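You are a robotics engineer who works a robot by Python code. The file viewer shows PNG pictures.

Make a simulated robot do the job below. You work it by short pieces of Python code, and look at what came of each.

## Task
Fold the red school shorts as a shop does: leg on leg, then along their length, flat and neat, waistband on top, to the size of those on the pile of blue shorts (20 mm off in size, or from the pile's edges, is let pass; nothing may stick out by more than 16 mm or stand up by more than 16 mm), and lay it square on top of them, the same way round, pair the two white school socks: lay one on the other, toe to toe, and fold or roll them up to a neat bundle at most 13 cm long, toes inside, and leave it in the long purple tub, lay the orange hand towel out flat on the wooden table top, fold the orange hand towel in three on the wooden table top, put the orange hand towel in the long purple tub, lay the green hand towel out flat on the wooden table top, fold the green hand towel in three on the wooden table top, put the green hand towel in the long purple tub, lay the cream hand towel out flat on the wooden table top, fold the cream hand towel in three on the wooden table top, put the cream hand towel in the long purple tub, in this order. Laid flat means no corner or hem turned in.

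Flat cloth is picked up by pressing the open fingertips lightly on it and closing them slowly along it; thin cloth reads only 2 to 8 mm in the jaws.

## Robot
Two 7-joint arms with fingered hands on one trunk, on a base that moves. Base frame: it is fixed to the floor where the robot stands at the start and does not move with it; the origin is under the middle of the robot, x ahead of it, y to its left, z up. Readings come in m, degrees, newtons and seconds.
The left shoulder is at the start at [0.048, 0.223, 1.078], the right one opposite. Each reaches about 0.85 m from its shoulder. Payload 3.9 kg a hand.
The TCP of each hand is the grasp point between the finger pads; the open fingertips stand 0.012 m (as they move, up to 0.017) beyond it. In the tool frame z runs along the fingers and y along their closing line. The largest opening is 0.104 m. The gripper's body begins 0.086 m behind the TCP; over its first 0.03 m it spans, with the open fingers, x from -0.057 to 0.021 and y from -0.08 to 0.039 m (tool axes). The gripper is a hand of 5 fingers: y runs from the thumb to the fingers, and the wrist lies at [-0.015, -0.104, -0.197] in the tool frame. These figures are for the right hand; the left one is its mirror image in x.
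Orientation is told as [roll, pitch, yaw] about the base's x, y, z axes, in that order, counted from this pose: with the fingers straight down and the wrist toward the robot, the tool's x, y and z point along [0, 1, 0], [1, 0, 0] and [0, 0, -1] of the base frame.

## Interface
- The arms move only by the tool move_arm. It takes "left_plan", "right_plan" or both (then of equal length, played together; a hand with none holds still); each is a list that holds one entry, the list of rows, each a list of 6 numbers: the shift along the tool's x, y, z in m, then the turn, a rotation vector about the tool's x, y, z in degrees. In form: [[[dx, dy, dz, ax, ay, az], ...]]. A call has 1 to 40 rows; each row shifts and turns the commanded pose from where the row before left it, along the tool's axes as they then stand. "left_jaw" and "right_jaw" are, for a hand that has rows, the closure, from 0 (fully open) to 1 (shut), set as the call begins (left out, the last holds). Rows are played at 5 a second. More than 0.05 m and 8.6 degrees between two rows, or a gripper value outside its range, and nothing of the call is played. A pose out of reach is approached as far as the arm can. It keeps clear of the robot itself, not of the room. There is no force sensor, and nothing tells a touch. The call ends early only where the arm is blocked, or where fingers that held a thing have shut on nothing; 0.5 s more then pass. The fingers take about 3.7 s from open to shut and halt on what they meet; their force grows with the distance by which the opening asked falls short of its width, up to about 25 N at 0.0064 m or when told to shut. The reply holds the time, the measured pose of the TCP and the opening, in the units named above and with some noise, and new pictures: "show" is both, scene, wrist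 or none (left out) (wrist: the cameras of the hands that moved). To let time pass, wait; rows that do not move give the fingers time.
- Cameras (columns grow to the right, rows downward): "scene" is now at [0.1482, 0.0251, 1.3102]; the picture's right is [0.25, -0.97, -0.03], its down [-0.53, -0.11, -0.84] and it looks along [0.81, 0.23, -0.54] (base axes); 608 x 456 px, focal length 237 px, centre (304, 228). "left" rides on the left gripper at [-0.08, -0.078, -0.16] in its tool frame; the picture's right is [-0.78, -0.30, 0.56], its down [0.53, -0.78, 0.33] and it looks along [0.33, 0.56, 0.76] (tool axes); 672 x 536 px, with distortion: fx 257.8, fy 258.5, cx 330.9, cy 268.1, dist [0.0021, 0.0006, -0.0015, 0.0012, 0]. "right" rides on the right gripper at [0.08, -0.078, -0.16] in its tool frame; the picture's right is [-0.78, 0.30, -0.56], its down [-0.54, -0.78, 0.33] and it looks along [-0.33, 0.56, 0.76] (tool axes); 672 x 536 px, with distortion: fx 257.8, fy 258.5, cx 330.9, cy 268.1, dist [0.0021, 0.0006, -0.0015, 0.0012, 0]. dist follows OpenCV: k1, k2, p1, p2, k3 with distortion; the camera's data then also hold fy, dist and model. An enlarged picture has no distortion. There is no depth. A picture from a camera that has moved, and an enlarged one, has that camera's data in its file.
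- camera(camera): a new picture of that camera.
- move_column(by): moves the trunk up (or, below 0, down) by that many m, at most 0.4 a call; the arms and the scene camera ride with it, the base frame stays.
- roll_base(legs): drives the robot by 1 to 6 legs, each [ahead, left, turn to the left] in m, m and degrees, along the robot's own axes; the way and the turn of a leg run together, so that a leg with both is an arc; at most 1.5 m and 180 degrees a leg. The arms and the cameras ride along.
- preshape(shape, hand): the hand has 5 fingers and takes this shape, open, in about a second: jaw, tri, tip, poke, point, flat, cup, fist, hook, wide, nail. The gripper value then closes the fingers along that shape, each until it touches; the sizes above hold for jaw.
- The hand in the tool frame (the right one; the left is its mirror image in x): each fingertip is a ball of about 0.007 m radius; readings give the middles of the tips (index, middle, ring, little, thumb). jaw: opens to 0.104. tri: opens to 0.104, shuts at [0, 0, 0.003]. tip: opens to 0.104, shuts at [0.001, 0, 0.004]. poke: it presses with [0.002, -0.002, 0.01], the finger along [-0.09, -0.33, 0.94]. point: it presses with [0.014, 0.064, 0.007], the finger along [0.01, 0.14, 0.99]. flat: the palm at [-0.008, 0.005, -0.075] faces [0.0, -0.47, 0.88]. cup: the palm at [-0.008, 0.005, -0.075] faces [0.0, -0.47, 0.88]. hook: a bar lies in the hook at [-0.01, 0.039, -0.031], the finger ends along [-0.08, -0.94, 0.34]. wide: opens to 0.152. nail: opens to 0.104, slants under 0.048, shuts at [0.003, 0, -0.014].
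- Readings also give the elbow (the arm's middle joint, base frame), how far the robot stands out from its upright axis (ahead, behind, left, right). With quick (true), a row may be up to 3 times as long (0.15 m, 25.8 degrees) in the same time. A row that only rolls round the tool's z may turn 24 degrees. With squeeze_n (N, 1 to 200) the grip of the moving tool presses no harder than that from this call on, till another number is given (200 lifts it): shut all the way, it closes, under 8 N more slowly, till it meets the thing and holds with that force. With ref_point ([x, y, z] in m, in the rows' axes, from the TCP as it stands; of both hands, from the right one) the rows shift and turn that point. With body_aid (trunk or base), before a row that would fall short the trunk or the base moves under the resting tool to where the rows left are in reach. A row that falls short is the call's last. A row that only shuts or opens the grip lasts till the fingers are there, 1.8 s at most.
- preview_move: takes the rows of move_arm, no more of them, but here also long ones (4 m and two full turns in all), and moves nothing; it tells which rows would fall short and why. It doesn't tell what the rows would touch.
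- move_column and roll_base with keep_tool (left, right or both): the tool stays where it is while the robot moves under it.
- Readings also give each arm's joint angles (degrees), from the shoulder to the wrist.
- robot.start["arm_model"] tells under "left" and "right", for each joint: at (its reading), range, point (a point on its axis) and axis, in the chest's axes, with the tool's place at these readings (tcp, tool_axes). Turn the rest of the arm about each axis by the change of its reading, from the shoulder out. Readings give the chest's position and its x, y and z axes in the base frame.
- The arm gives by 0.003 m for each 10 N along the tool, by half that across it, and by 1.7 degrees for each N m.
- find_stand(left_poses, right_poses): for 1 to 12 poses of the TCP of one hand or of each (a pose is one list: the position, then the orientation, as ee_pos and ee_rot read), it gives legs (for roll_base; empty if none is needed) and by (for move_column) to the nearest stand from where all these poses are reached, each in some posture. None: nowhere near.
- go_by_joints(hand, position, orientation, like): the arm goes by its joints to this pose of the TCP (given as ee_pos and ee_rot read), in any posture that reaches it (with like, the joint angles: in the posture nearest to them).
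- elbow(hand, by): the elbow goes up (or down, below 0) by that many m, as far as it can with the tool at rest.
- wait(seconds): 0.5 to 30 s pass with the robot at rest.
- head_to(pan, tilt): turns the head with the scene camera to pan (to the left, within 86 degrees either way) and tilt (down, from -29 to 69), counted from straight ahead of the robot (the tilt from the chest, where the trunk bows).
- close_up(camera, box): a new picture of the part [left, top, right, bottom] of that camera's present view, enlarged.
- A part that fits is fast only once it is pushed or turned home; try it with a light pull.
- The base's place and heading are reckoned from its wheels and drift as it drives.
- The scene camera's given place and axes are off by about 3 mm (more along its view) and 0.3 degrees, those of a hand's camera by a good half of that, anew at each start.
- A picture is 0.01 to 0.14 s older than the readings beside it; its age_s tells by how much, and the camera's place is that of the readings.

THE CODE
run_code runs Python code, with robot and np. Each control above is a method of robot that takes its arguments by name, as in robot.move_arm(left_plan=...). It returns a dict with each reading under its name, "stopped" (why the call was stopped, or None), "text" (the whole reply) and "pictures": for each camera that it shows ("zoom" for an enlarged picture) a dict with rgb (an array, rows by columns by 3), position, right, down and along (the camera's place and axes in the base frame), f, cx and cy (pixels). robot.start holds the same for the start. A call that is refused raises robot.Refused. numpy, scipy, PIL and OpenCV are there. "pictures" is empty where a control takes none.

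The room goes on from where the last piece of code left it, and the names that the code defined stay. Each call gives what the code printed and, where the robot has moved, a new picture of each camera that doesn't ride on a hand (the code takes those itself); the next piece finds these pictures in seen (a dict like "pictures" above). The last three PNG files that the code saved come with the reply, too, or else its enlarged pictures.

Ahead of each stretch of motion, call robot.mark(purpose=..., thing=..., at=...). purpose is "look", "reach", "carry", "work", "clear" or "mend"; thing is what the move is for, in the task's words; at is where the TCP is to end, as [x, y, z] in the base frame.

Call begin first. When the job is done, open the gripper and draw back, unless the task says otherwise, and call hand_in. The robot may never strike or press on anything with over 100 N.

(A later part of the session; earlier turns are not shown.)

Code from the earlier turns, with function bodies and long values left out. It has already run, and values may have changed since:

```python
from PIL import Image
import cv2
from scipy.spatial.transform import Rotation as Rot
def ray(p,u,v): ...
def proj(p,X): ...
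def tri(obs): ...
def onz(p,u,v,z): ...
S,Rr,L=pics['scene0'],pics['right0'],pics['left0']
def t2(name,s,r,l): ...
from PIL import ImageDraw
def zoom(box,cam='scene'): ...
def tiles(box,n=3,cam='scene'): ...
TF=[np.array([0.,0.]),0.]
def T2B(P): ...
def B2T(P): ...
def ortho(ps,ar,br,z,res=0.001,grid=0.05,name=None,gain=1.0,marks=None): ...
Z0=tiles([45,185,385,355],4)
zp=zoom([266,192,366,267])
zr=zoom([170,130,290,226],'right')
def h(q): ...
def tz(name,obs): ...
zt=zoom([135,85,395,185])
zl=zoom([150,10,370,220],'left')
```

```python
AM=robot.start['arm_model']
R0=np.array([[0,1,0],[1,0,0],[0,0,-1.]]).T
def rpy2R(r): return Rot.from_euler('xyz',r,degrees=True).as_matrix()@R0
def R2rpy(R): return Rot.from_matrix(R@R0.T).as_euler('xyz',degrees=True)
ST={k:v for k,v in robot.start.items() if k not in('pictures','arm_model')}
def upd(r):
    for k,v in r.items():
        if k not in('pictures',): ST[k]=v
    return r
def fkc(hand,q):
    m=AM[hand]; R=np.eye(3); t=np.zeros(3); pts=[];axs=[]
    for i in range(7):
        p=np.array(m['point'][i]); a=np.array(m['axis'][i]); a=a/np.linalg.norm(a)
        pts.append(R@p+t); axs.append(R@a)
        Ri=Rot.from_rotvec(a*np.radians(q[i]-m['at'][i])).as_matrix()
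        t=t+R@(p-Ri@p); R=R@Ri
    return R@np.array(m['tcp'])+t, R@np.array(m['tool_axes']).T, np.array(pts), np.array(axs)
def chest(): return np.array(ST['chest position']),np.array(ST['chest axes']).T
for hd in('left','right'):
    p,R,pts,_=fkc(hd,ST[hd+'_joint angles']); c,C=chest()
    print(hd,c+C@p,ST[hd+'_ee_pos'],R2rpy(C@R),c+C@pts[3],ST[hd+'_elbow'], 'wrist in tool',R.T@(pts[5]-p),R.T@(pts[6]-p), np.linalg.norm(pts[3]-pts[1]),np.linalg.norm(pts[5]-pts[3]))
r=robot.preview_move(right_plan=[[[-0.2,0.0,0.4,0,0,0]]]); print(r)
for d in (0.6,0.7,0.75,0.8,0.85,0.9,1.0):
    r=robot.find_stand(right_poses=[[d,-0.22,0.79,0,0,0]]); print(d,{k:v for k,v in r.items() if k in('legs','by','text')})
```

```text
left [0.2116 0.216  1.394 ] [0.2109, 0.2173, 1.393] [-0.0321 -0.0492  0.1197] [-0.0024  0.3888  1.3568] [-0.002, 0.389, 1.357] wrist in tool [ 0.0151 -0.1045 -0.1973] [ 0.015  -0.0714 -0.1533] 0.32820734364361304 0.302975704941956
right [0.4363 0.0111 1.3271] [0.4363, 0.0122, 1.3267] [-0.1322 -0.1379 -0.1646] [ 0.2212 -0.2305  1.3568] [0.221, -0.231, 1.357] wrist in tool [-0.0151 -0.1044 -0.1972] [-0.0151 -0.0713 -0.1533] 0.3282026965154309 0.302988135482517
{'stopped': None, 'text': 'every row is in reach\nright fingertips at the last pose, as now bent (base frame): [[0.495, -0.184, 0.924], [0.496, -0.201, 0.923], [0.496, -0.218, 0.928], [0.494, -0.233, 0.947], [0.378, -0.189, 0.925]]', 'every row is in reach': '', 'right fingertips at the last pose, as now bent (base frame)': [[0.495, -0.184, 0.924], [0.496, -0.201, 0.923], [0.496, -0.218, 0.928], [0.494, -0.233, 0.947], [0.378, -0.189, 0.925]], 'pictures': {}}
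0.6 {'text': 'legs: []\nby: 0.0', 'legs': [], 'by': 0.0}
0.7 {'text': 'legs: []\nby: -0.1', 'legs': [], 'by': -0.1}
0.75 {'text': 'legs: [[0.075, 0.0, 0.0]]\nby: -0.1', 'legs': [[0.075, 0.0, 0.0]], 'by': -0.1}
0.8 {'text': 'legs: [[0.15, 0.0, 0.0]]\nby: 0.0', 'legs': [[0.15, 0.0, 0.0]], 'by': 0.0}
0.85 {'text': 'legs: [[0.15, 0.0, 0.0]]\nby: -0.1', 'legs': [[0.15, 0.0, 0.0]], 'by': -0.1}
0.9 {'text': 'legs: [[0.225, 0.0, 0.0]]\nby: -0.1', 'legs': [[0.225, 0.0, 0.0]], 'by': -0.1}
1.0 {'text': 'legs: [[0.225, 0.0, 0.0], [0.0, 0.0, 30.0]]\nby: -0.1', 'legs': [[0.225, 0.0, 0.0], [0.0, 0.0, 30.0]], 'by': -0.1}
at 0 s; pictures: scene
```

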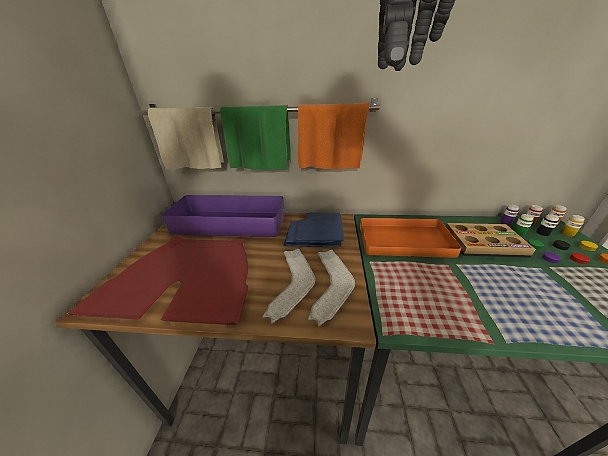

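```python
def TR(yaw,pitch=0,roll=0):
    # orientation in table frame -> base rotation. pitch>0: fingers point toward the finger side (forward); roll about closing axis
    Rt=Rot.from_euler('z',yaw+TF[1],degrees=True).as_matrix()@Rot.from_euler('y',-pitch,degrees=True).as_matrix()@Rot.from_euler('x',roll,degrees=True).as_matrix()
    return Rt@R0
def pose6(P,R): return list(T2B(P))+list(R2rpy(R))
for a in (0.4,0.45,0.5,0.55,0.6):
    r=robot.find_stand(right_poses=[pose6([a,0.06,0.8],TR(0))],left_poses=[pose6([a,0.4,0.9],TR(0))]); print(a,r['text'].replace('\n',' '))
for a in (0.4,0.45,0.5,0.55,0.6):
    r=robot.find_stand(right_poses=[pose6([a,0.06,0.8],TR(90))],left_poses=[pose6([0.39,0.06,0.8],TR(-90))]); print(a,r['text'].replace('\n',' '))
print(robot.preview_move(right_plan=[[[-0.2,0.32,0.53,0,0,0]]])['text'])
print(robot.preview_move(right_plan=[[[-0.2,0.38,0.53,0,0,0]]])['text'])
Image.fromarray(np.clip(zoom([400,310,672,536],'left')['rgb']*2.0,0,255).astype(np.uint8)).resize((1008,804)).save('a.png')
Image.fromarray(np.clip(zoom([0,380,210,536],'right')['rgb']*2.5,0,255).astype(np.uint8)).resize((1008,804)).save('b.png')
```

```text
0.4 legs: [[0.225, 0.15, 0.0]] by: -0.1
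0.45 legs: [[0.3, 0.225, 0.0]] by: 0.0
0.5 legs: [[0.3, 0.225, 0.0]] by: -0.1
0.55 legs: [[0.45, 0.3, 0.0]] by: 0.1
0.6 legs: [[0.45, 0.3, 0.0], [0.0, 0.0, 15.0]] by: 0.1
0.4 legs: [[0.3, 0.225, 0.0]] by: -0.1
0.45 legs: [[0.45, 0.3, 0.0]] by: 0.1
0.5 legs: [[0.45, 0.3, 0.0]] by: 0.1
0.55 legs: None by: None
0.6 legs: None by: None
every row is in reach
right fingertips at the last pose, as now bent (base frame): [[0.815, -0.185, 0.795], [0.816, -0.202, 0.794], [0.816, -0.219, 0.798], [0.814, -0.234, 0.817], [0.698, -0.19, 0.796]]
right hand would fall short: row 1 (row 1: the arm is stretched; short by 0.061 m and 0.0 degrees; the last pose is in reach with the trunk moved by -0.1 m; with body_aid the robot looks for a place from which the rows are in reach)
right fingertips at the last pose, as now bent (base frame): [[0.875, -0.185, 0.795], [0.876, -0.202, 0.794], [0.876, -0.219, 0.798], [0.874, -0.234, 0.817], [0.758, -0.191, 0.796]]
at 0 s; pictures: scene, a.png, b.png
```

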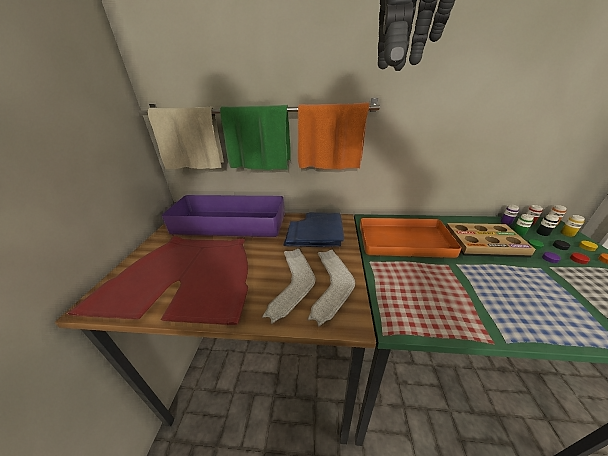

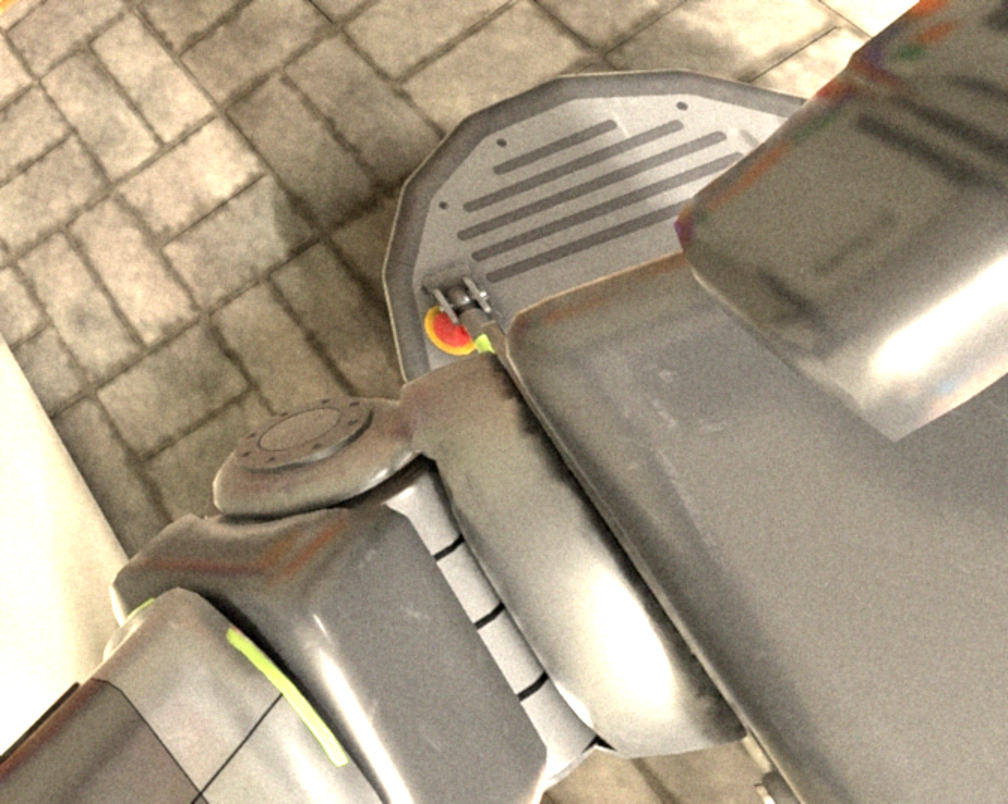

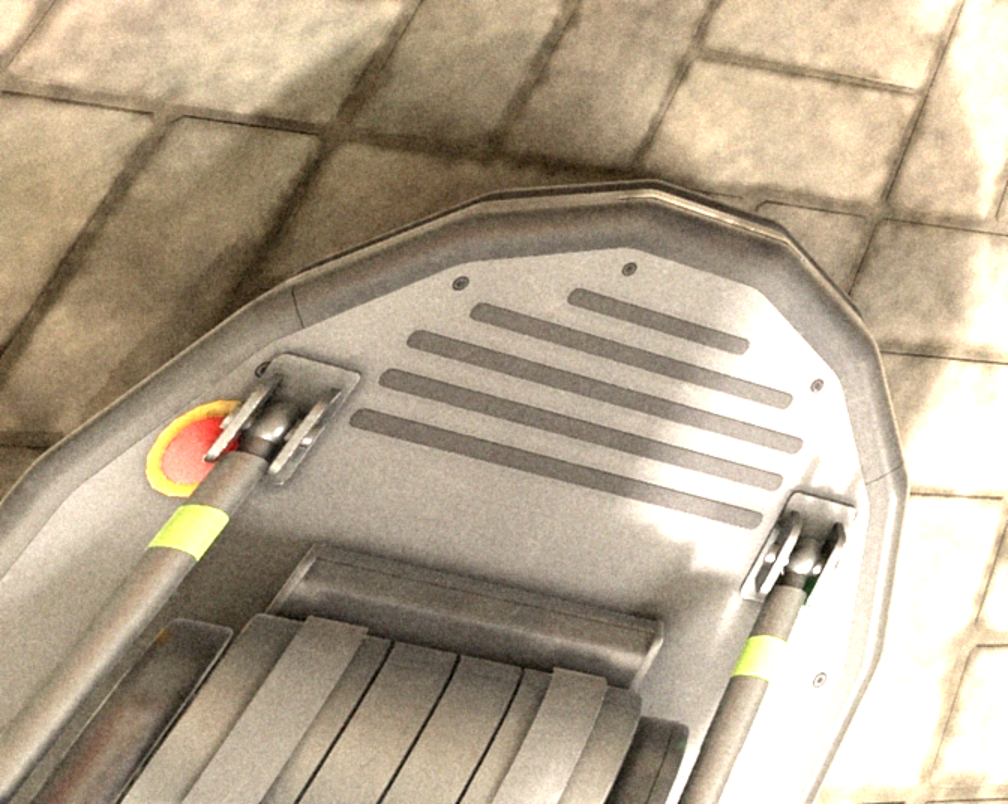

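```python
from scipy.optimize import least_squares
CH0=(np.array([0.004,0.0016,1.0827]),7.57)
def stand_chest(a,b,hd,ch=None):
    ch=ch or CH0
    Rz=Rot.from_euler('z',hd+TF[1],degrees=True).as_matrix()
    return T2B([a,b,0])+Rz@ch[0], Rz@Rot.from_euler('y',ch[1],degrees=True).as_matrix()
def rodr(a,t):
    K=np.array([[0,-a[2],a[1]],[a[2],0,-a[0]],[-a[1],a[0],0]]); return np.eye(3)+np.sin(t)*K+(1-np.cos(t))*K@K
MP={h_:(np.array(AM[h_]['point']),np.array(AM[h_]['axis'])/np.linalg.norm(AM[h_]['axis'],axis=1)[:,None],np.array(AM[h_]['at']),np.array(AM[h_]['range'])) for h_ in AM}
def fkc(hand,q):
    P,A,at,_=MP[hand]; R=np.eye(3); t=np.zeros(3); pts=[];axs=[]
    for i in range(7):
        pts.append(R@P[i]+t); axs.append(R@A[i]); Ri=rodr(A[i],np.radians(q[i]-at[i]))
        t=t+R@(P[i]-Ri@P[i]); R=R@Ri
    m=AM[hand]; Rt=Rot.from_matrix(np.array(m['tool_axes']).T).as_matrix()
    return R@np.array(m['tcp'])+t, R@Rt, np.array(pts), np.array(axs)
def swiv(hand,pts):
    s,e,w=pts[1],pts[3],pts[5]; u=(w-s)/np.linalg.norm(w-s); dn=np.array([0,0,-1.]); dn=dn-u*(dn@u); dn/=np.linalg.norm(dn)
    out=np.cross(u,dn)*(1 if hand=='left' else -1); v=e-s
    return np.degrees(np.arctan2(v@out,v@dn))
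def ik(hand,Pb,Rb,cC,q0,sw=None,w=0.002):
    c,C=cC; Pc=C.T@(Pb-c); Rc=C.T@Rb; rg=MP[hand][3]; q0=np.clip(q0,rg[:,0]+1e-3,rg[:,1]-1e-3)
    def f(q):
        p,R,pts,_=fkc(hand,q); e=[*(p-Pc)*10,*Rot.from_matrix(R@Rc.T).as_rotvec()*2]
        if sw is not None: e.append(np.radians(swiv(hand,pts)-sw)*0.05)
        return np.r_[e,np.radians(q-q0)*w]
    r=least_squares(f,q0,bounds=(rg[:,0],rg[:,1]),x_scale=30,max_nfev=60)
    p,R,pts,_=fkc(hand,r.x)
    return r.x,np.linalg.norm(p-Pc),np.degrees(np.linalg.norm(Rot.from_matrix(R@Rc.T).as_rotvec())),B2T(c+pts@C.T),swiv(hand,pts)
def chain(hand,poses,st,q0,sw=None,ch=None):
    cC=stand_chest(*st,ch=ch) if st else chest(); q=np.array(q0,float)
    for P,o in poses:
        q,e,er,pts,s_=ik(hand,T2B(P),TR(*o),cC,q,sw)
        print(hand[0],P,o,'q',np.round(q).astype(int),'err %.3f %.1f'%(e,er),'elb',np.round(pts[3],2),'wr',np.round(pts[5],2),'sw %.0f'%s_)
    return q
for hd in('left','right'):
    print(hd,swiv(hd,fkc(hd,ST[hd+'_joint angles'])[2]))
    for q in ([0,0,0,2,0,0,0],[30,20,0,80,0,30,0]):
        p,R,pts,_=fkc(hd,q); print(q,p,pts[3],pts[5],R2rpy(R))
st=(-0.28,0.40,-10)
for s6 in(1,-1):
  for q5 in (-90,0,90):
    chain('left',[([0.2,0.55,0.85],(-45,))],st,[30,20,0,80,q5,60*s6,0],45)
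    chain('right',[([0.1,0.3,0.85],(45,))],st,[30,20,0,80,q5,60*s6,0],45)
for d in np.arange(0.38,0.62,0.03):
    t=robot.preview_move(right_plan=[[[-0.2,d,0.53,0,0,0]]])['text']; print(round(0.4363+d,3),t.split('\n')[0][40:200])
```

```text
left -24.423147678024012
[0, 0, 0, 2, 0, 0, 0] [ 0.023   0.2075 -0.8511] [ 0.0601  0.2221 -0.3267] [ 0.0506  0.2223 -0.6295] [ 0.0835 35.0174  0.0488]
[30, 20, 0, 80, 0, 30, 0] [ 0.6727  0.33   -0.0278] [ 0.2113  0.3341 -0.2556] [ 0.5001  0.3586 -0.1673] [ 128.9269  -67.5346 -120.8159]
right 131.00326672223636
[0, 0, 0, 2, 0, 0, 0] [ 0.023  -0.208  -0.8514] [ 0.0601 -0.2238 -0.3271] [ 0.0507 -0.2234 -0.63  ] [ 0.0849 35.0093  0.0574]
[30, 20, 0, 80, 0, 30, 0] [ 0.6727 -0.3322 -0.0286] [ 0.2114 -0.3359 -0.2564] [ 0.5002 -0.3607 -0.168 ] [-129.1193  -67.6472  121.0232]
l [0.2, 0.55, 0.85] (-45,) q [  32   26    0  123 -132  106  172] err 0.000 0.0 elb [-0.04  0.73  0.82] wr [0.14 0.63 1.05] sw 22
r [0.1, 0.3, 0.85] (45,) q [  35    3  -22  127 -146  113  172] err 0.000 0.0 elb [-0.11  0.14  0.8 ] wr [0.04 0.22 1.05] sw 14
l [0.2, 0.55, 0.85] (-45,) q [ 35  45 -14 123  60 -89   5] err 0.000 0.0 elb [-0.04  0.82  0.88] wr [0.14 0.63 1.05] sw 45
r [0.1, 0.3, 0.85] (45,) q [ 49  25 -42 127  51 -94  13] err 0.000 0.0 elb [-0.09  0.01  0.86] wr [0.04 0.22 1.05] sw 45
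l [0.2, 0.55, 0.85] (-45,) q [ 35  46 -14 123  60 -88   5] err 0.000 0.0 elb [-0.04  0.82  0.88] wr [0.14 0.63 1.05] sw 45
r [0.1, 0.3, 0.85] (45,) q [ 49  25 -42 127  51 -94  13] err 0.000 0.0 elb [-0.09  0.01  0.86] wr [0.04 0.22 1.05] sw 45
l [0.2, 0.55, 0.85] (-45,) q [ 35  45 -14 123  60 -89   4] err 0.000 0.0 elb [-0.04  0.82  0.88] wr [0.14 0.63 1.05] sw 45
r [0.1, 0.3, 0.85] (45,) q [ 49  25 -41 127  51 -94  13] err 0.000 0.0 elb [-0.09  0.01  0.86] wr [0.04 0.22 1.05] sw 45
l [0.2, 0.55, 0.85] (-45,) q [ 35  45 -14 123  60 -89   5] err 0.000 0.0 elb [-0.04  0.82  0.88] wr [0.14 0.63 1.05] sw 45
r [0.1, 0.3, 0.85] (45,) q [ 49  25 -41 127  51 -94  13] err 0.000 0.0 elb [-0.09  0.01  0.86] wr [0.04 0.22 1.05] sw 45
l [0.2, 0.55, 0.85] (-45,) q [ 35  45 -14 123  60 -89   5] err 0.000 0.0 elb [-0.04  0.82  0.88] wr [0.14 0.63 1.05] sw 45
r [0.1, 0.3, 0.85] (45,) q [ 49  25 -41 127  51 -94  13] err 0.000 0.0 elb [-0.09  0.01  0.86] wr [0.04 0.22 1.05] sw 45
0.816 1: the arm is stretched; short by 0.061 m and 0.0 degrees; the last pose is in reach with the trunk moved by -0.1 m; with body_aid the robot looks for a place f
0.846 1: joint 4, 7 at its end (1 is at the shoulder); short by 0.109 m and 0.0 degrees; the last pose is in reach with the trunk moved by -0.15 m; with body_aid the 
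0.876 1: joint 4, 7 at its end (1 is at the shoulder); short by 0.156 m and 0.0 degrees; no clear posture reaches the last pose from here; it does with the base 0.1 m
0.906 1: the arm is stretched; short by 0.203 m and 0.0 degrees; no clear posture reaches the last pose from here; it does with the base 0.2 m ahead and 0.0 to the le
0.936 1: the arm is stretched; short by 0.248 m and 0.0 degrees; no clear posture reaches the last pose from here; it does with the base 0.2 m ahead and 0.0 to the le
0.966 1: the arm is stretched; short by 0.294 m and 0.0 degrees; no clear posture reaches the last pose from here; it does with the base 0.2 m ahead and 0.0 to the le
0.996 1: the arm is stretched; short by 0.336 m and 0.0 degrees; no clear posture reaches the last pose from here; it does with the base 0.2 m ahead and 0.0 to the le
1.026 1: the arm is stretched; short by 0.379 m and 0.0 degrees; no clear posture reaches the last pose from here; it does with the base 0.3 m ahead and 0.0 to the le
at 0 s; pictures: scene
```

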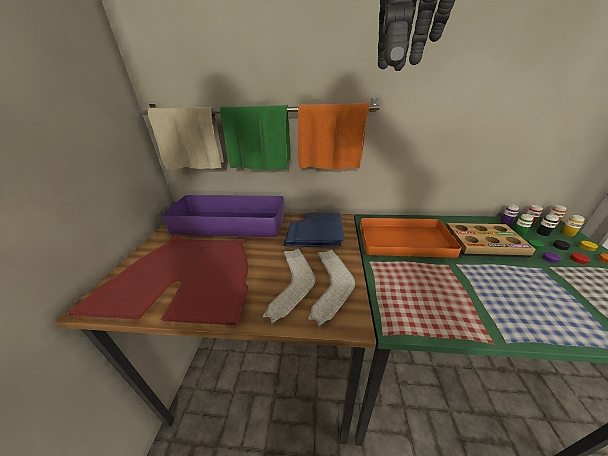

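```python
def brief(r=None):
    if r is not None: upd(r); print('stopped:',r.get('stopped'),'t',r.get('t'))
    for h_ in('left','right'):
        Rb=rpy2R(ST[h_+'_ee_rot'])
        print(h_[0],'P',B2T(ST[h_+'_ee_pos']),'ypr',np.round(R2T(Rb),1),'w',ST[h_+'_width'],'q',np.round(ST[h_+'_joint angles']).astype(int),'elb',np.round(B2T(ST[h_+'_elbow']),3))
    x,y,hd=ST['robot x, y, heading']; c,C=chest()
    print('base',B2T([x,y]),round(hd-TF[1],1),'chest',B2T(c),'pitch %.1f'%np.degrees(np.arcsin(-C[2,0])),'out',ST['stands out'],ST['trunk travel left (down, up)'])
def R2T(Rb):
    y,p,r_=Rot.from_matrix(Rb@R0.T).as_euler('ZYX',degrees=True); return np.array([(y-TF[1]+180)%360-180,-p,r_])
robot.mark(purpose='reach',thing='red school shorts',at=list(T2B([0.35,0.59,0.79])))
brief(robot.move_column(by=0.13)); print(ST['chest position'],ST['chest axes'])
```

```text
stopped: None t 2.2
l P [-0.2448  0.3038  1.5226] ypr [-9.5 -0.  -0.2] w 0.1035 q [  10  147   56   78  137 -107   37] elb [-0.445  0.512  1.496]
r P [-0.0562  0.0641  1.4563] ypr [-9.8  0.1 -0.4] w 0.1037 q [ 141    2  -82   52  -85  105 -129] elb [-0.306 -0.126  1.469]
base [-0.4851  0.1232] -9.8 chest [-0.5143  0.1302  1.2154] pitch 0.9 out [0.51, 0.35, 0.47, 0.29] [-0.33, 0.062]
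[-0.0258, 0.0016, 1.2154] [[0.9999, 0.0, -0.015], [0.0, 1.0, -0.0013], [0.015, 0.0013, 0.9999]]
at 2 s; pictures: scene
```

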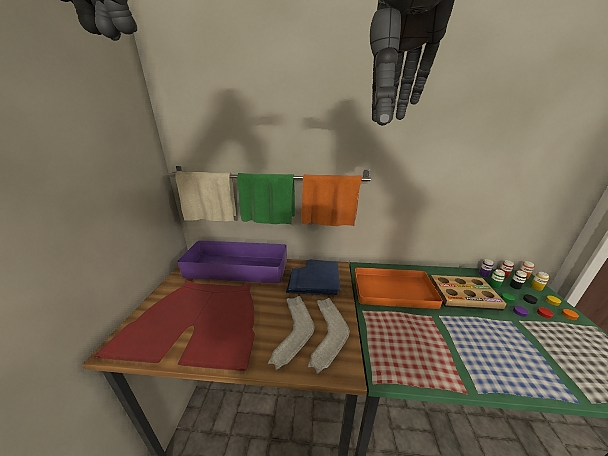

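```python
CH0=(np.array([-0.030,0.002,1.2154]),0.86)
def cl(th,H):
    u=np.array([np.cos(np.radians(th)),np.sin(np.radians(th))]); n=np.array([u[1],-u[0]]); return np.array(H),u,n
st=(-0.23,0.40,-10)
H,u,n=cl(55,(0.05,0.41))
f3=lambda p,z:[round(float(p[0]),3),round(float(p[1]),3),z]
qn=[30,20,0,90,60,-70,0]
for sw in (20,40):
    chain('left',[([0.35,0.59,0.9],(-90,)),([0.35,0.59,0.785],(-90,)),([0.35,0.59,1.05],(-90,)),(f3(H+0.325*u+0.2*n,1.0),(-35,)),(f3(H+0.325*u,0.79),(-35,30))],st,qn,sw)
for sw in (45,70):
    chain('right',[([0.045,0.59,0.9],(85,)),([0.045,0.59,0.785],(85,)),([0.045,0.59,1.05],(85,)),(f3(H+0.02*u+0.2*n,1.0),(135,)),(f3(H+0.02*u,0.79),(135,))],st,qn,sw)
print('stage 2')
chain('left',[(f3(H+0.155*u+0.0*n,0.785),(-100,)),(f3(H+0.155*u,1.04),(-100,))],st,qn,30)
chain('right',[(f3(H+0.155*u+0.16*n,0.785),(30,)),(f3(H+0.155*u+.16*n,1.04),(30,))],st,qn,45)
for st2 in[(-0.10,0.33,0),(-0.05,0.33,-10)]:
    chain('left',[([0.395,0.29,1.03],(-65,)),([0.395,0.06,0.80],(-65,-20))],st2,qn,45)
    chain('right',[([0.55,0.29,1.03],(65,35)),([0.55,0.06,0.80],(65,35))],st2,qn,45)
```

```text
l [0.35, 0.59, 0.9] (-90,) q [  48   23   -6   61   59 -102  -77] err 0.000 0.0 elb [0.07 0.7  1.02] wr [0.37 0.69 1.1 ] sw 20
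l [0.35, 0.59, 0.785] (-90,) q [ 45  20  -6  44  56 -89 -91] err 0.000 0.0 elb [0.06 0.69 1.01] wr [0.37 0.69 0.98] sw 20
l [0.35, 0.59, 1.05] (-90,) q [  62   26   -9   65   66 -114  -63] err 0.000 0.0 elb [0.11 0.71 1.09] wr [0.37 0.69 1.25] sw 20
l [0.4, 0.562, 1.0] (-35,) q [ 49  21  -8  81  37 -92 -16] err 0.000 0.0 elb [0.08 0.69 1.03] wr [0.32 0.63 1.2 ] sw 20
l [0.236, 0.676, 0.79] (-35, 30) q [ -8  12  30  97  74 -58 -67] err 0.000 0.0 elb [-0.2  0.7  0.9] wr [0.09 0.8  0.91] sw 20
l [0.35, 0.59, 0.9] (-90,) q [ 51  32 -24  61  76 -93 -73] err 0.000 0.0 elb [0.07 0.75 1.05] wr [0.37 0.69 1.1 ] sw 40
l [0.35, 0.59, 0.785] (-90,) q [ 47  27 -26  44  74 -82 -88] err 0.000 0.0 elb [0.07 0.72 1.02] wr [0.37 0.69 0.98] sw 40
l [0.35, 0.59, 1.05] (-90,) q [  66   36  -28   65   83 -103  -60] err 0.000 0.0 elb [0.1  0.76 1.12] wr [0.37 0.69 1.25] sw 40
l [0.4, 0.562, 1.0] (-35,) q [ 54  33 -26  81  52 -82  -6] err 0.000 0.0 elb [0.08 0.75 1.06] wr [0.32 0.63 1.2 ] sw 40
l [0.236, 0.676, 0.79] (-35, 30) q [-14  26  18  97 -96  43 117] err 0.000 0.0 elb [-0.21  0.77  0.93] wr [0.09 0.8  0.91] sw 40
r [0.045, 0.59, 0.9] (85,) q [ 48  -9 -74  96  49 -75  -5] err 0.000 0.0 elb [-0.01  0.21  1.  ] wr [0.05 0.48 1.1 ] sw 45
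r [0.045, 0.59, 0.785] (85,) q [ 40  -6 -82  85  46 -60 -13] err 0.000 0.0 elb [-0.04  0.2   0.97] wr [0.05 0.48 0.98] sw 45
r [0.045, 0.59, 1.05] (85,) q [ 61 -16 -62 100  59 -91   3] err 0.000 0.0 elb [0.03 0.24 1.07] wr [0.05 0.48 1.25] sw 45
r [0.225, 0.312, 1.0] (135,) q [  70    3  -48   57   88 -115  -91] err 0.000 0.0 elb [0.05 0.12 1.11] wr [0.31 0.25 1.2 ] sw 45
r [0.061, 0.426, 0.79] (135,) q [ 41   6 -66  83  75 -90 -80] err 0.000 0.0 elb [-0.05  0.13  0.97] wr [0.15 0.36 0.99] sw 45
r [0.045, 0.59, 0.9] (85,) q [ 65  -6 -90  96  61 -59   7] err 0.000 0.0 elb [0.04 0.18 1.08] wr [0.05 0.48 1.1 ] sw 70
r [0.045, 0.59, 0.785] (85,) q [ 56  -6 -99  85  56 -46   1] err 0.000 0.0 elb [0.01 0.19 1.03] wr [0.05 0.48 0.98] sw 70
r [0.045, 0.59, 1.05] (85,) q [ 79 -10 -75 100  73 -73  11] err 0.000 0.0 elb [0.06 0.2  1.15] wr [0.05 0.48 1.25] sw 70
r [0.225, 0.312, 1.0] (135,) q [  80    9  -71   57  109 -103  -93] err 0.000 0.0 elb [0.05 0.09 1.16] wr [0.31 0.25 1.2 ] sw 70
r [0.061, 0.426, 0.79] (135,) q [ 57   9 -87  83  93 -73 -78] err 0.000 0.0 elb [0.   0.1  1.03] wr [0.15 0.36 0.99] sw 70
stage 2
l [0.139, 0.537, 0.785] (-100,) q [  7  24  -7 103  62 -95 -71] err 0.000 0.0 elb [-0.11  0.74  0.92] wr [0.17 0.64 0.98] sw 30
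l [0.139, 0.537, 1.04] (-100,) q [  37   33   -7  119   89 -115  -33] err 0.000 0.0 elb [0.02 0.76 1.  ] wr [0.17 0.64 1.24] sw 30
r [0.27, 0.445, 0.785] (30,) q [ 45  -1 -65  69  26 -57  22] err 0.000 0.0 elb [-0.02  0.16  0.99] wr [0.19 0.38 0.98] sw 45
r [0.27, 0.445, 1.04] (30,) q [ 65  -3 -53  86  38 -89  25] err 0.000 0.0 elb [0.04 0.16 1.09] wr [0.19 0.38 1.24] sw 45
l [0.395, 0.29, 1.03] (-65,) q [ 63  11 -47  88  61 -85  -8] err 0.000 0.0 elb [0.2  0.6  1.08] wr [0.36 0.39 1.23] sw 45
l [0.395, 0.06, 0.8] (-65, -20) q [ 67 -23 -90  34  70 -49  -5] err 0.044 11.8 elb [0.18 0.41 1.1 ] wr [0.34 0.17 1.02] sw 74
r [0.55, 0.29, 1.03] (65, 35) q [ 63  19 -41  56 102 -54 -59] err 0.000 0.0 elb [0.19 0.01 1.08] wr [0.48 0.1  1.13] sw 45
r [0.55, 0.06, 0.8] (65, 35) q [  60   22  -63    7  149  -67 -115] err 0.028 8.4 elb [0.18 0.   1.06] wr [ 0.43 -0.1   0.93] sw 45
l [0.395, 0.29, 1.03] (-65,) q [ 55  23 -41 109  59 -91   6] err 0.000 0.0 elb [0.27 0.62 1.05] wr [0.36 0.39 1.23] sw 45
l [0.395, 0.06, 0.8] (-65, -20) q [ 67 -23 -86  28  68 -58  -2] err 0.007 1.9 elb [0.24 0.36 1.1 ] wr [0.39 0.11 1.02] sw 72
r [0.55, 0.29, 1.03] (65, 35) q [ 62  12 -46  60 100 -53 -56] err 0.000 0.0 elb [0.2  0.01 1.07] wr [0.48 0.1  1.13] sw 45
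r [0.55, 0.06, 0.8] (65, 35) q [  61   14  -63    7  144  -69 -115] err 0.024 7.2 elb [ 0.19 -0.    1.06] wr [ 0.44 -0.1   0.92] sw 45
at 2 s; pictures: none, as the robot has not moved
```

```python
Z1=tiles([75,225,385,400],4)
def go(hand,P,o,sw,q0=None,dry=False):
    q,e,er,pts,s_=ik(hand,T2B(P),TR(*o),chest(),np.array(q0 if q0 is not None else qn,float),sw)
    print(hand,np.round(q),round(e,4),round(er,1),pts[3])
    if dry: return
    return upd(robot.go_by_joints(hand=hand,position=[float(x) for x in T2B(P)],orientation=[float(x) for x in R2rpy(TR(*o))],like=[float(x) for x in q]))
robot.mark(purpose='reach',thing='red school shorts',at=list(T2B([0.35,0.59,0.79])))
r=go('left',[0.06,0.313,0.93],(-85,),25); brief(r)
r=go('right',[-0.20,0.26,0.93],(80,),55); brief(r)
```

```text
left [  42.   27.   -6.   77.   65. -103.  -63.] 0.0 0.0 [-0.21    0.4547  1.0075]
stopped: None t 7.5
l P [0.0602 0.3133 0.9301] ypr [-85.    0.2  -0.1] w 0.1037 q [  42   28   -7   78   66 -102  -62] elb [-0.211  0.458  1.009]
r P [-0.0552  0.0633  1.4561] ypr [-9.8 -0.  -0.4] w 0.1037 q [ 141    2  -82   52  -85  106 -129] elb [-0.307 -0.128  1.47 ]
base [-0.4851  0.1232] -9.8 chest [-0.5126  0.13    1.2156] pitch 0.9 out [0.58, 0.35, 0.44, 0.29] [-0.33, 0.062]
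right [ 56.   1. -75. 107.  54. -74.   6.] 0.0 0.0 [-0.2417 -0.1298  1.0299]
stopped: None t 12.8
l P [0.0597 0.3129 0.9299] ypr [-84.9   0.2  -0.1] w 0.1037 q [  42   28   -7   78   66 -102  -62] elb [-0.211  0.458  1.008]
r P [-0.2     0.2604  0.9296] ypr [80.  -0.  -0.1] w 0.1037 q [ 55   1 -75 107  54 -74   6] elb [-0.244 -0.131  1.029]
base [-0.4851  0.1232] -9.8 chest [-0.5124  0.1304  1.2155] pitch 0.9 out [0.58, 0.35, 0.44, 0.28] [-0.33, 0.062]
at 13 s; pictures: scene, 055_zoom.png, 056_zoom.png, 057_zoom.png
```

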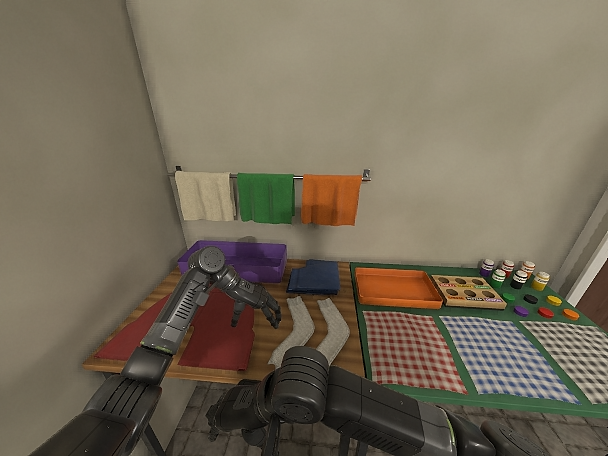

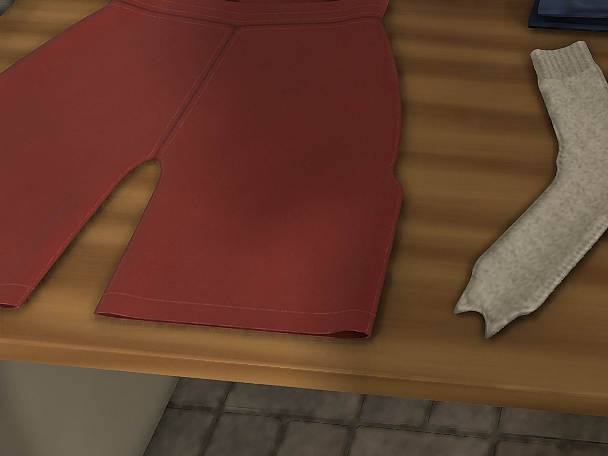

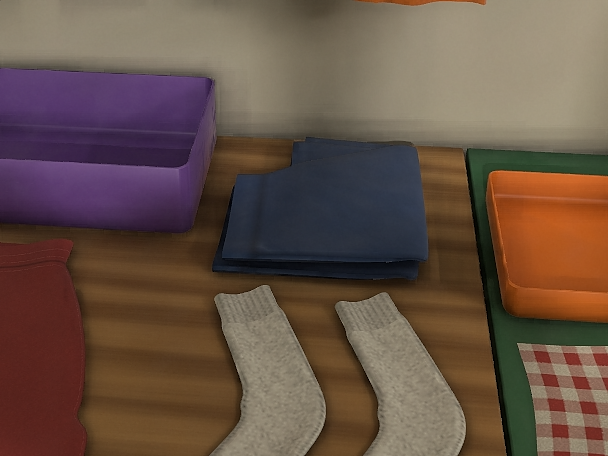

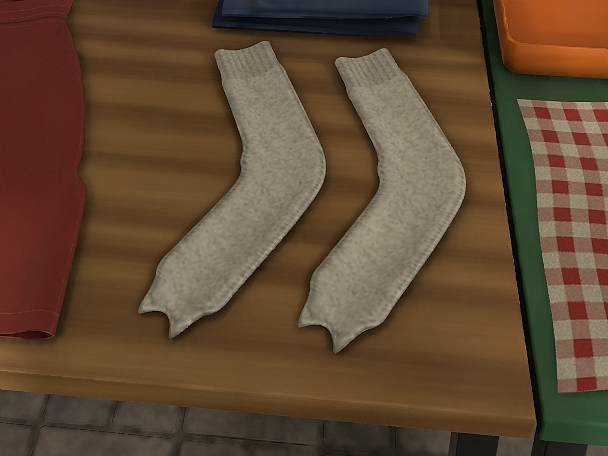

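```python
def cam(c): return robot.camera(camera=c)['pictures'][c]
def show(p,name,g=1.4,k=2):
    im=Image.fromarray(np.clip(p['rgb']*float(g),0,255).astype(np.uint8)); im.resize((int(im.width*k),int(im.height*k)),Image.LANCZOS).save(name)
L1,R1,S1=cam('left'),cam('right'),cam('scene')
show(L1,'a.png');show(R1,'b.png')
ortho(L1,(-0.08,0.72),(-0.08,0.95),0.772,res=0.0008,name='o.png',gain=1.3);
print(S1['position'],S1['along'])
```

```text
[0.0889 0.0261 1.4577] [ 0.8658  0.2309 -0.4439]
at 13 s; pictures: a.png, b.png, o.png
```

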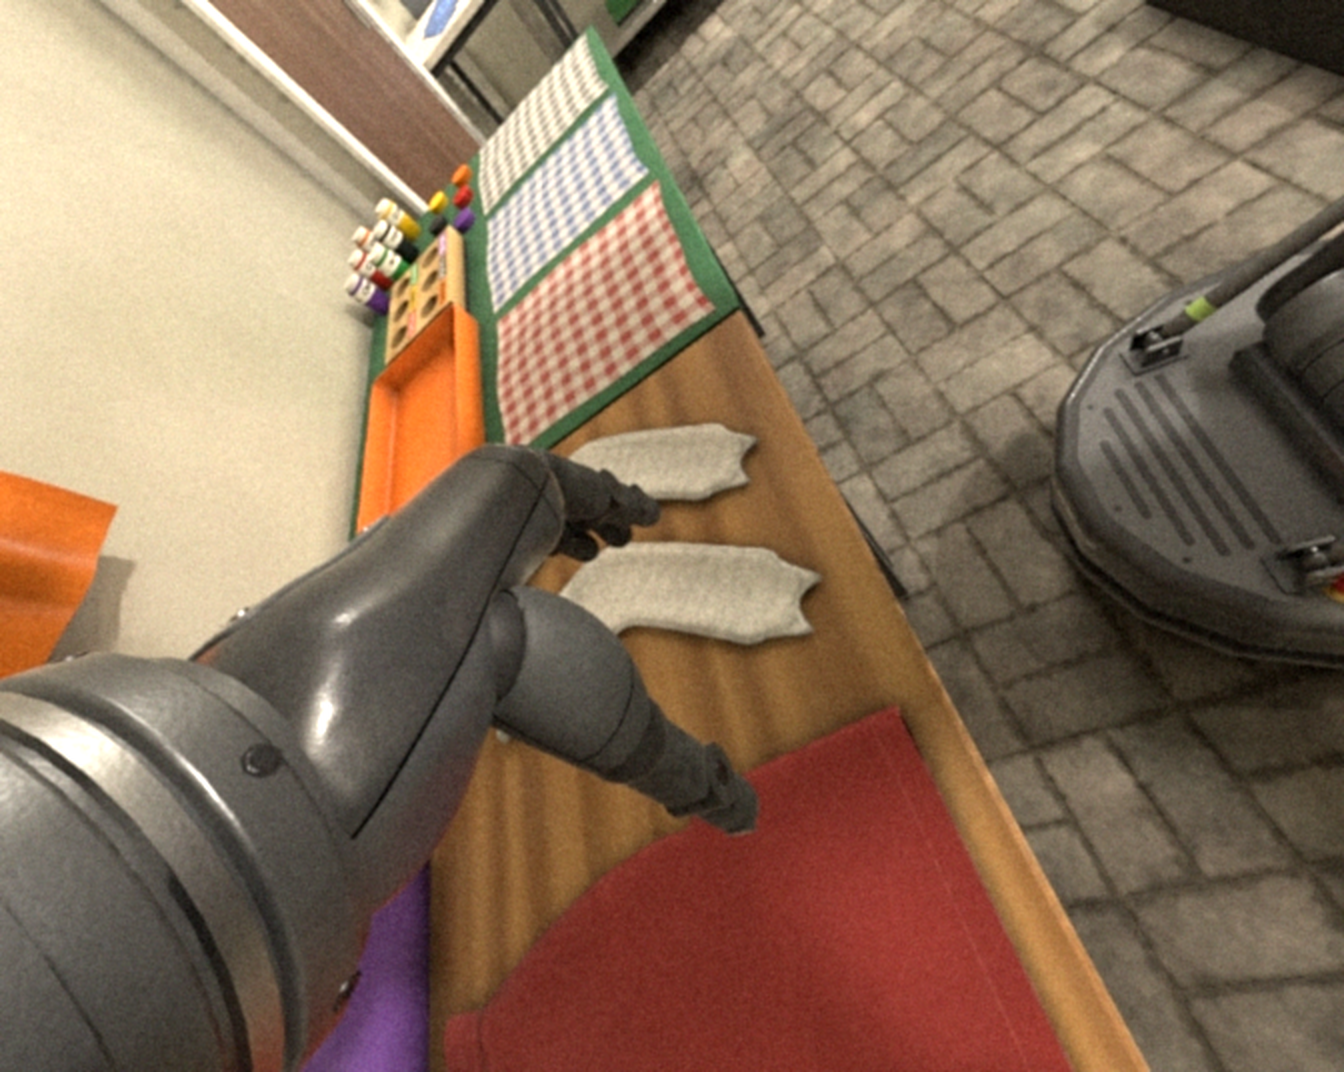

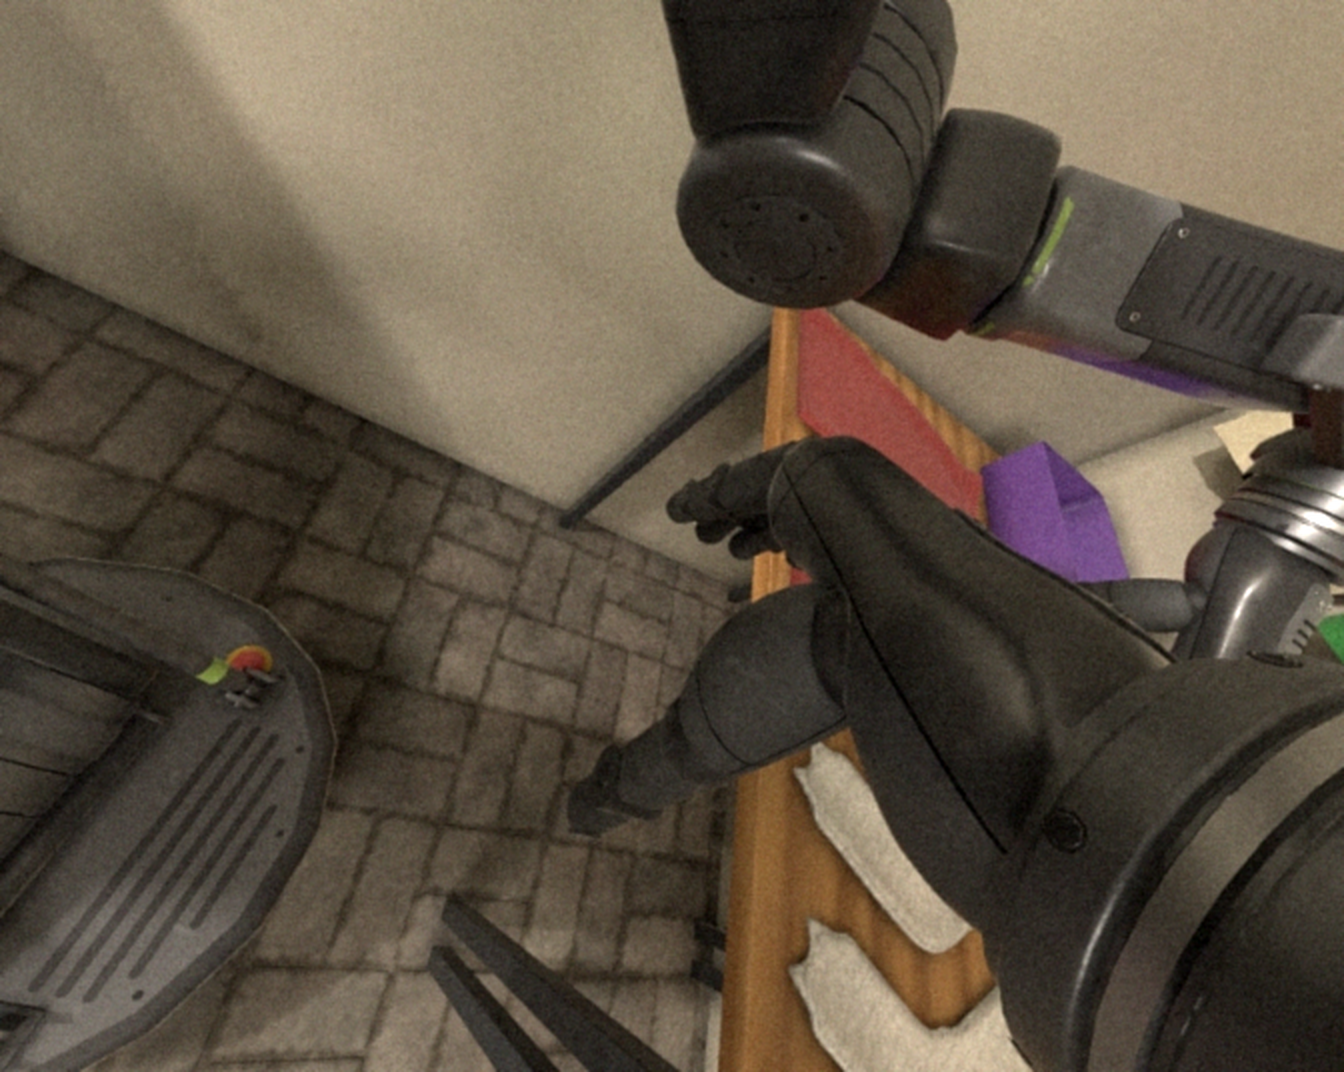

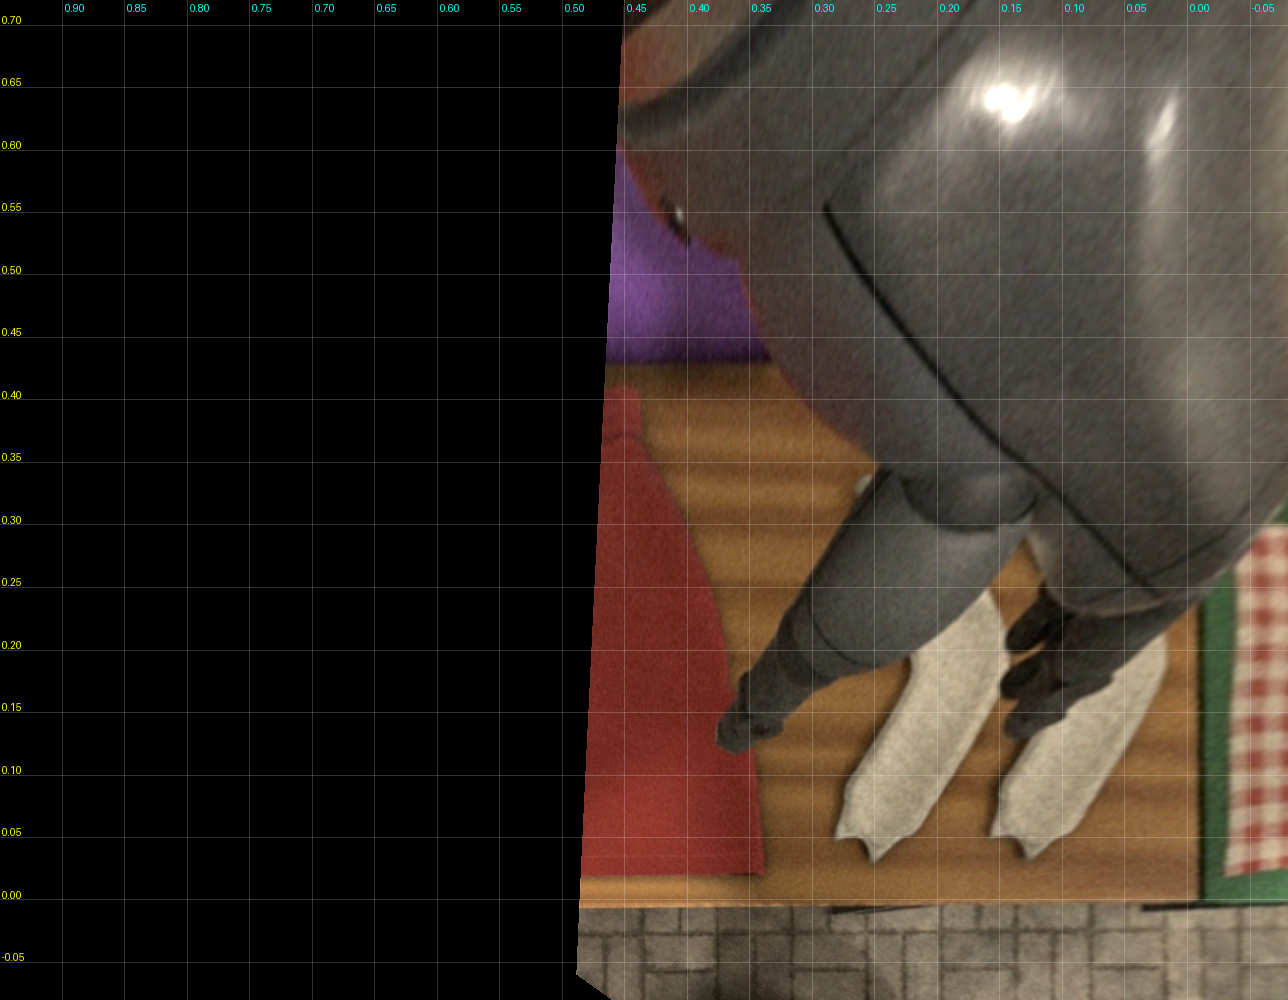

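```python
L1z=[zoom([320,190,440,340],'left'),zoom([410,320,490,400],'left'),zoom([340,130,400,190],'left')]
R1z=[zoom([380,360,480,536],'right')]
# contact sheet of small ortho patches per feature and view
feats={'s1a':(0.05,0.285),'s1b':(0.032,0.256),'s2a':(0.05,0.163),'s2b':(0.033,0.134),'sh':(0.022,0.344),'FR':(0,-0.004)}
views={'Z0':('scene',Z0),'Z1':('scene',Z1),'R0':('right',[Rr]),'L0':('left',[L]),'L1':('left',L1z),'R1':('right',R1z)}
rows=[]
for vn,(c,ps) in views.items():
    row=[]
    for fn,(a,b) in feats.items():
        im=ortho(ps,(a-.02,a+.02),(b-.02,b+.02),0.772,res=0.0002,grid=0)[:200,:200].copy()
        im=np.clip(im*1.5,0,255).astype(np.uint8); im[::50,:]=(0,90,255); im[:,::50]=(0,90,255); row.append(im)
    rows.append(np.hstack(row))
Image.fromarray(np.vstack(rows)).save('o.png')
```

```text
at 13 s; pictures: o.png
```

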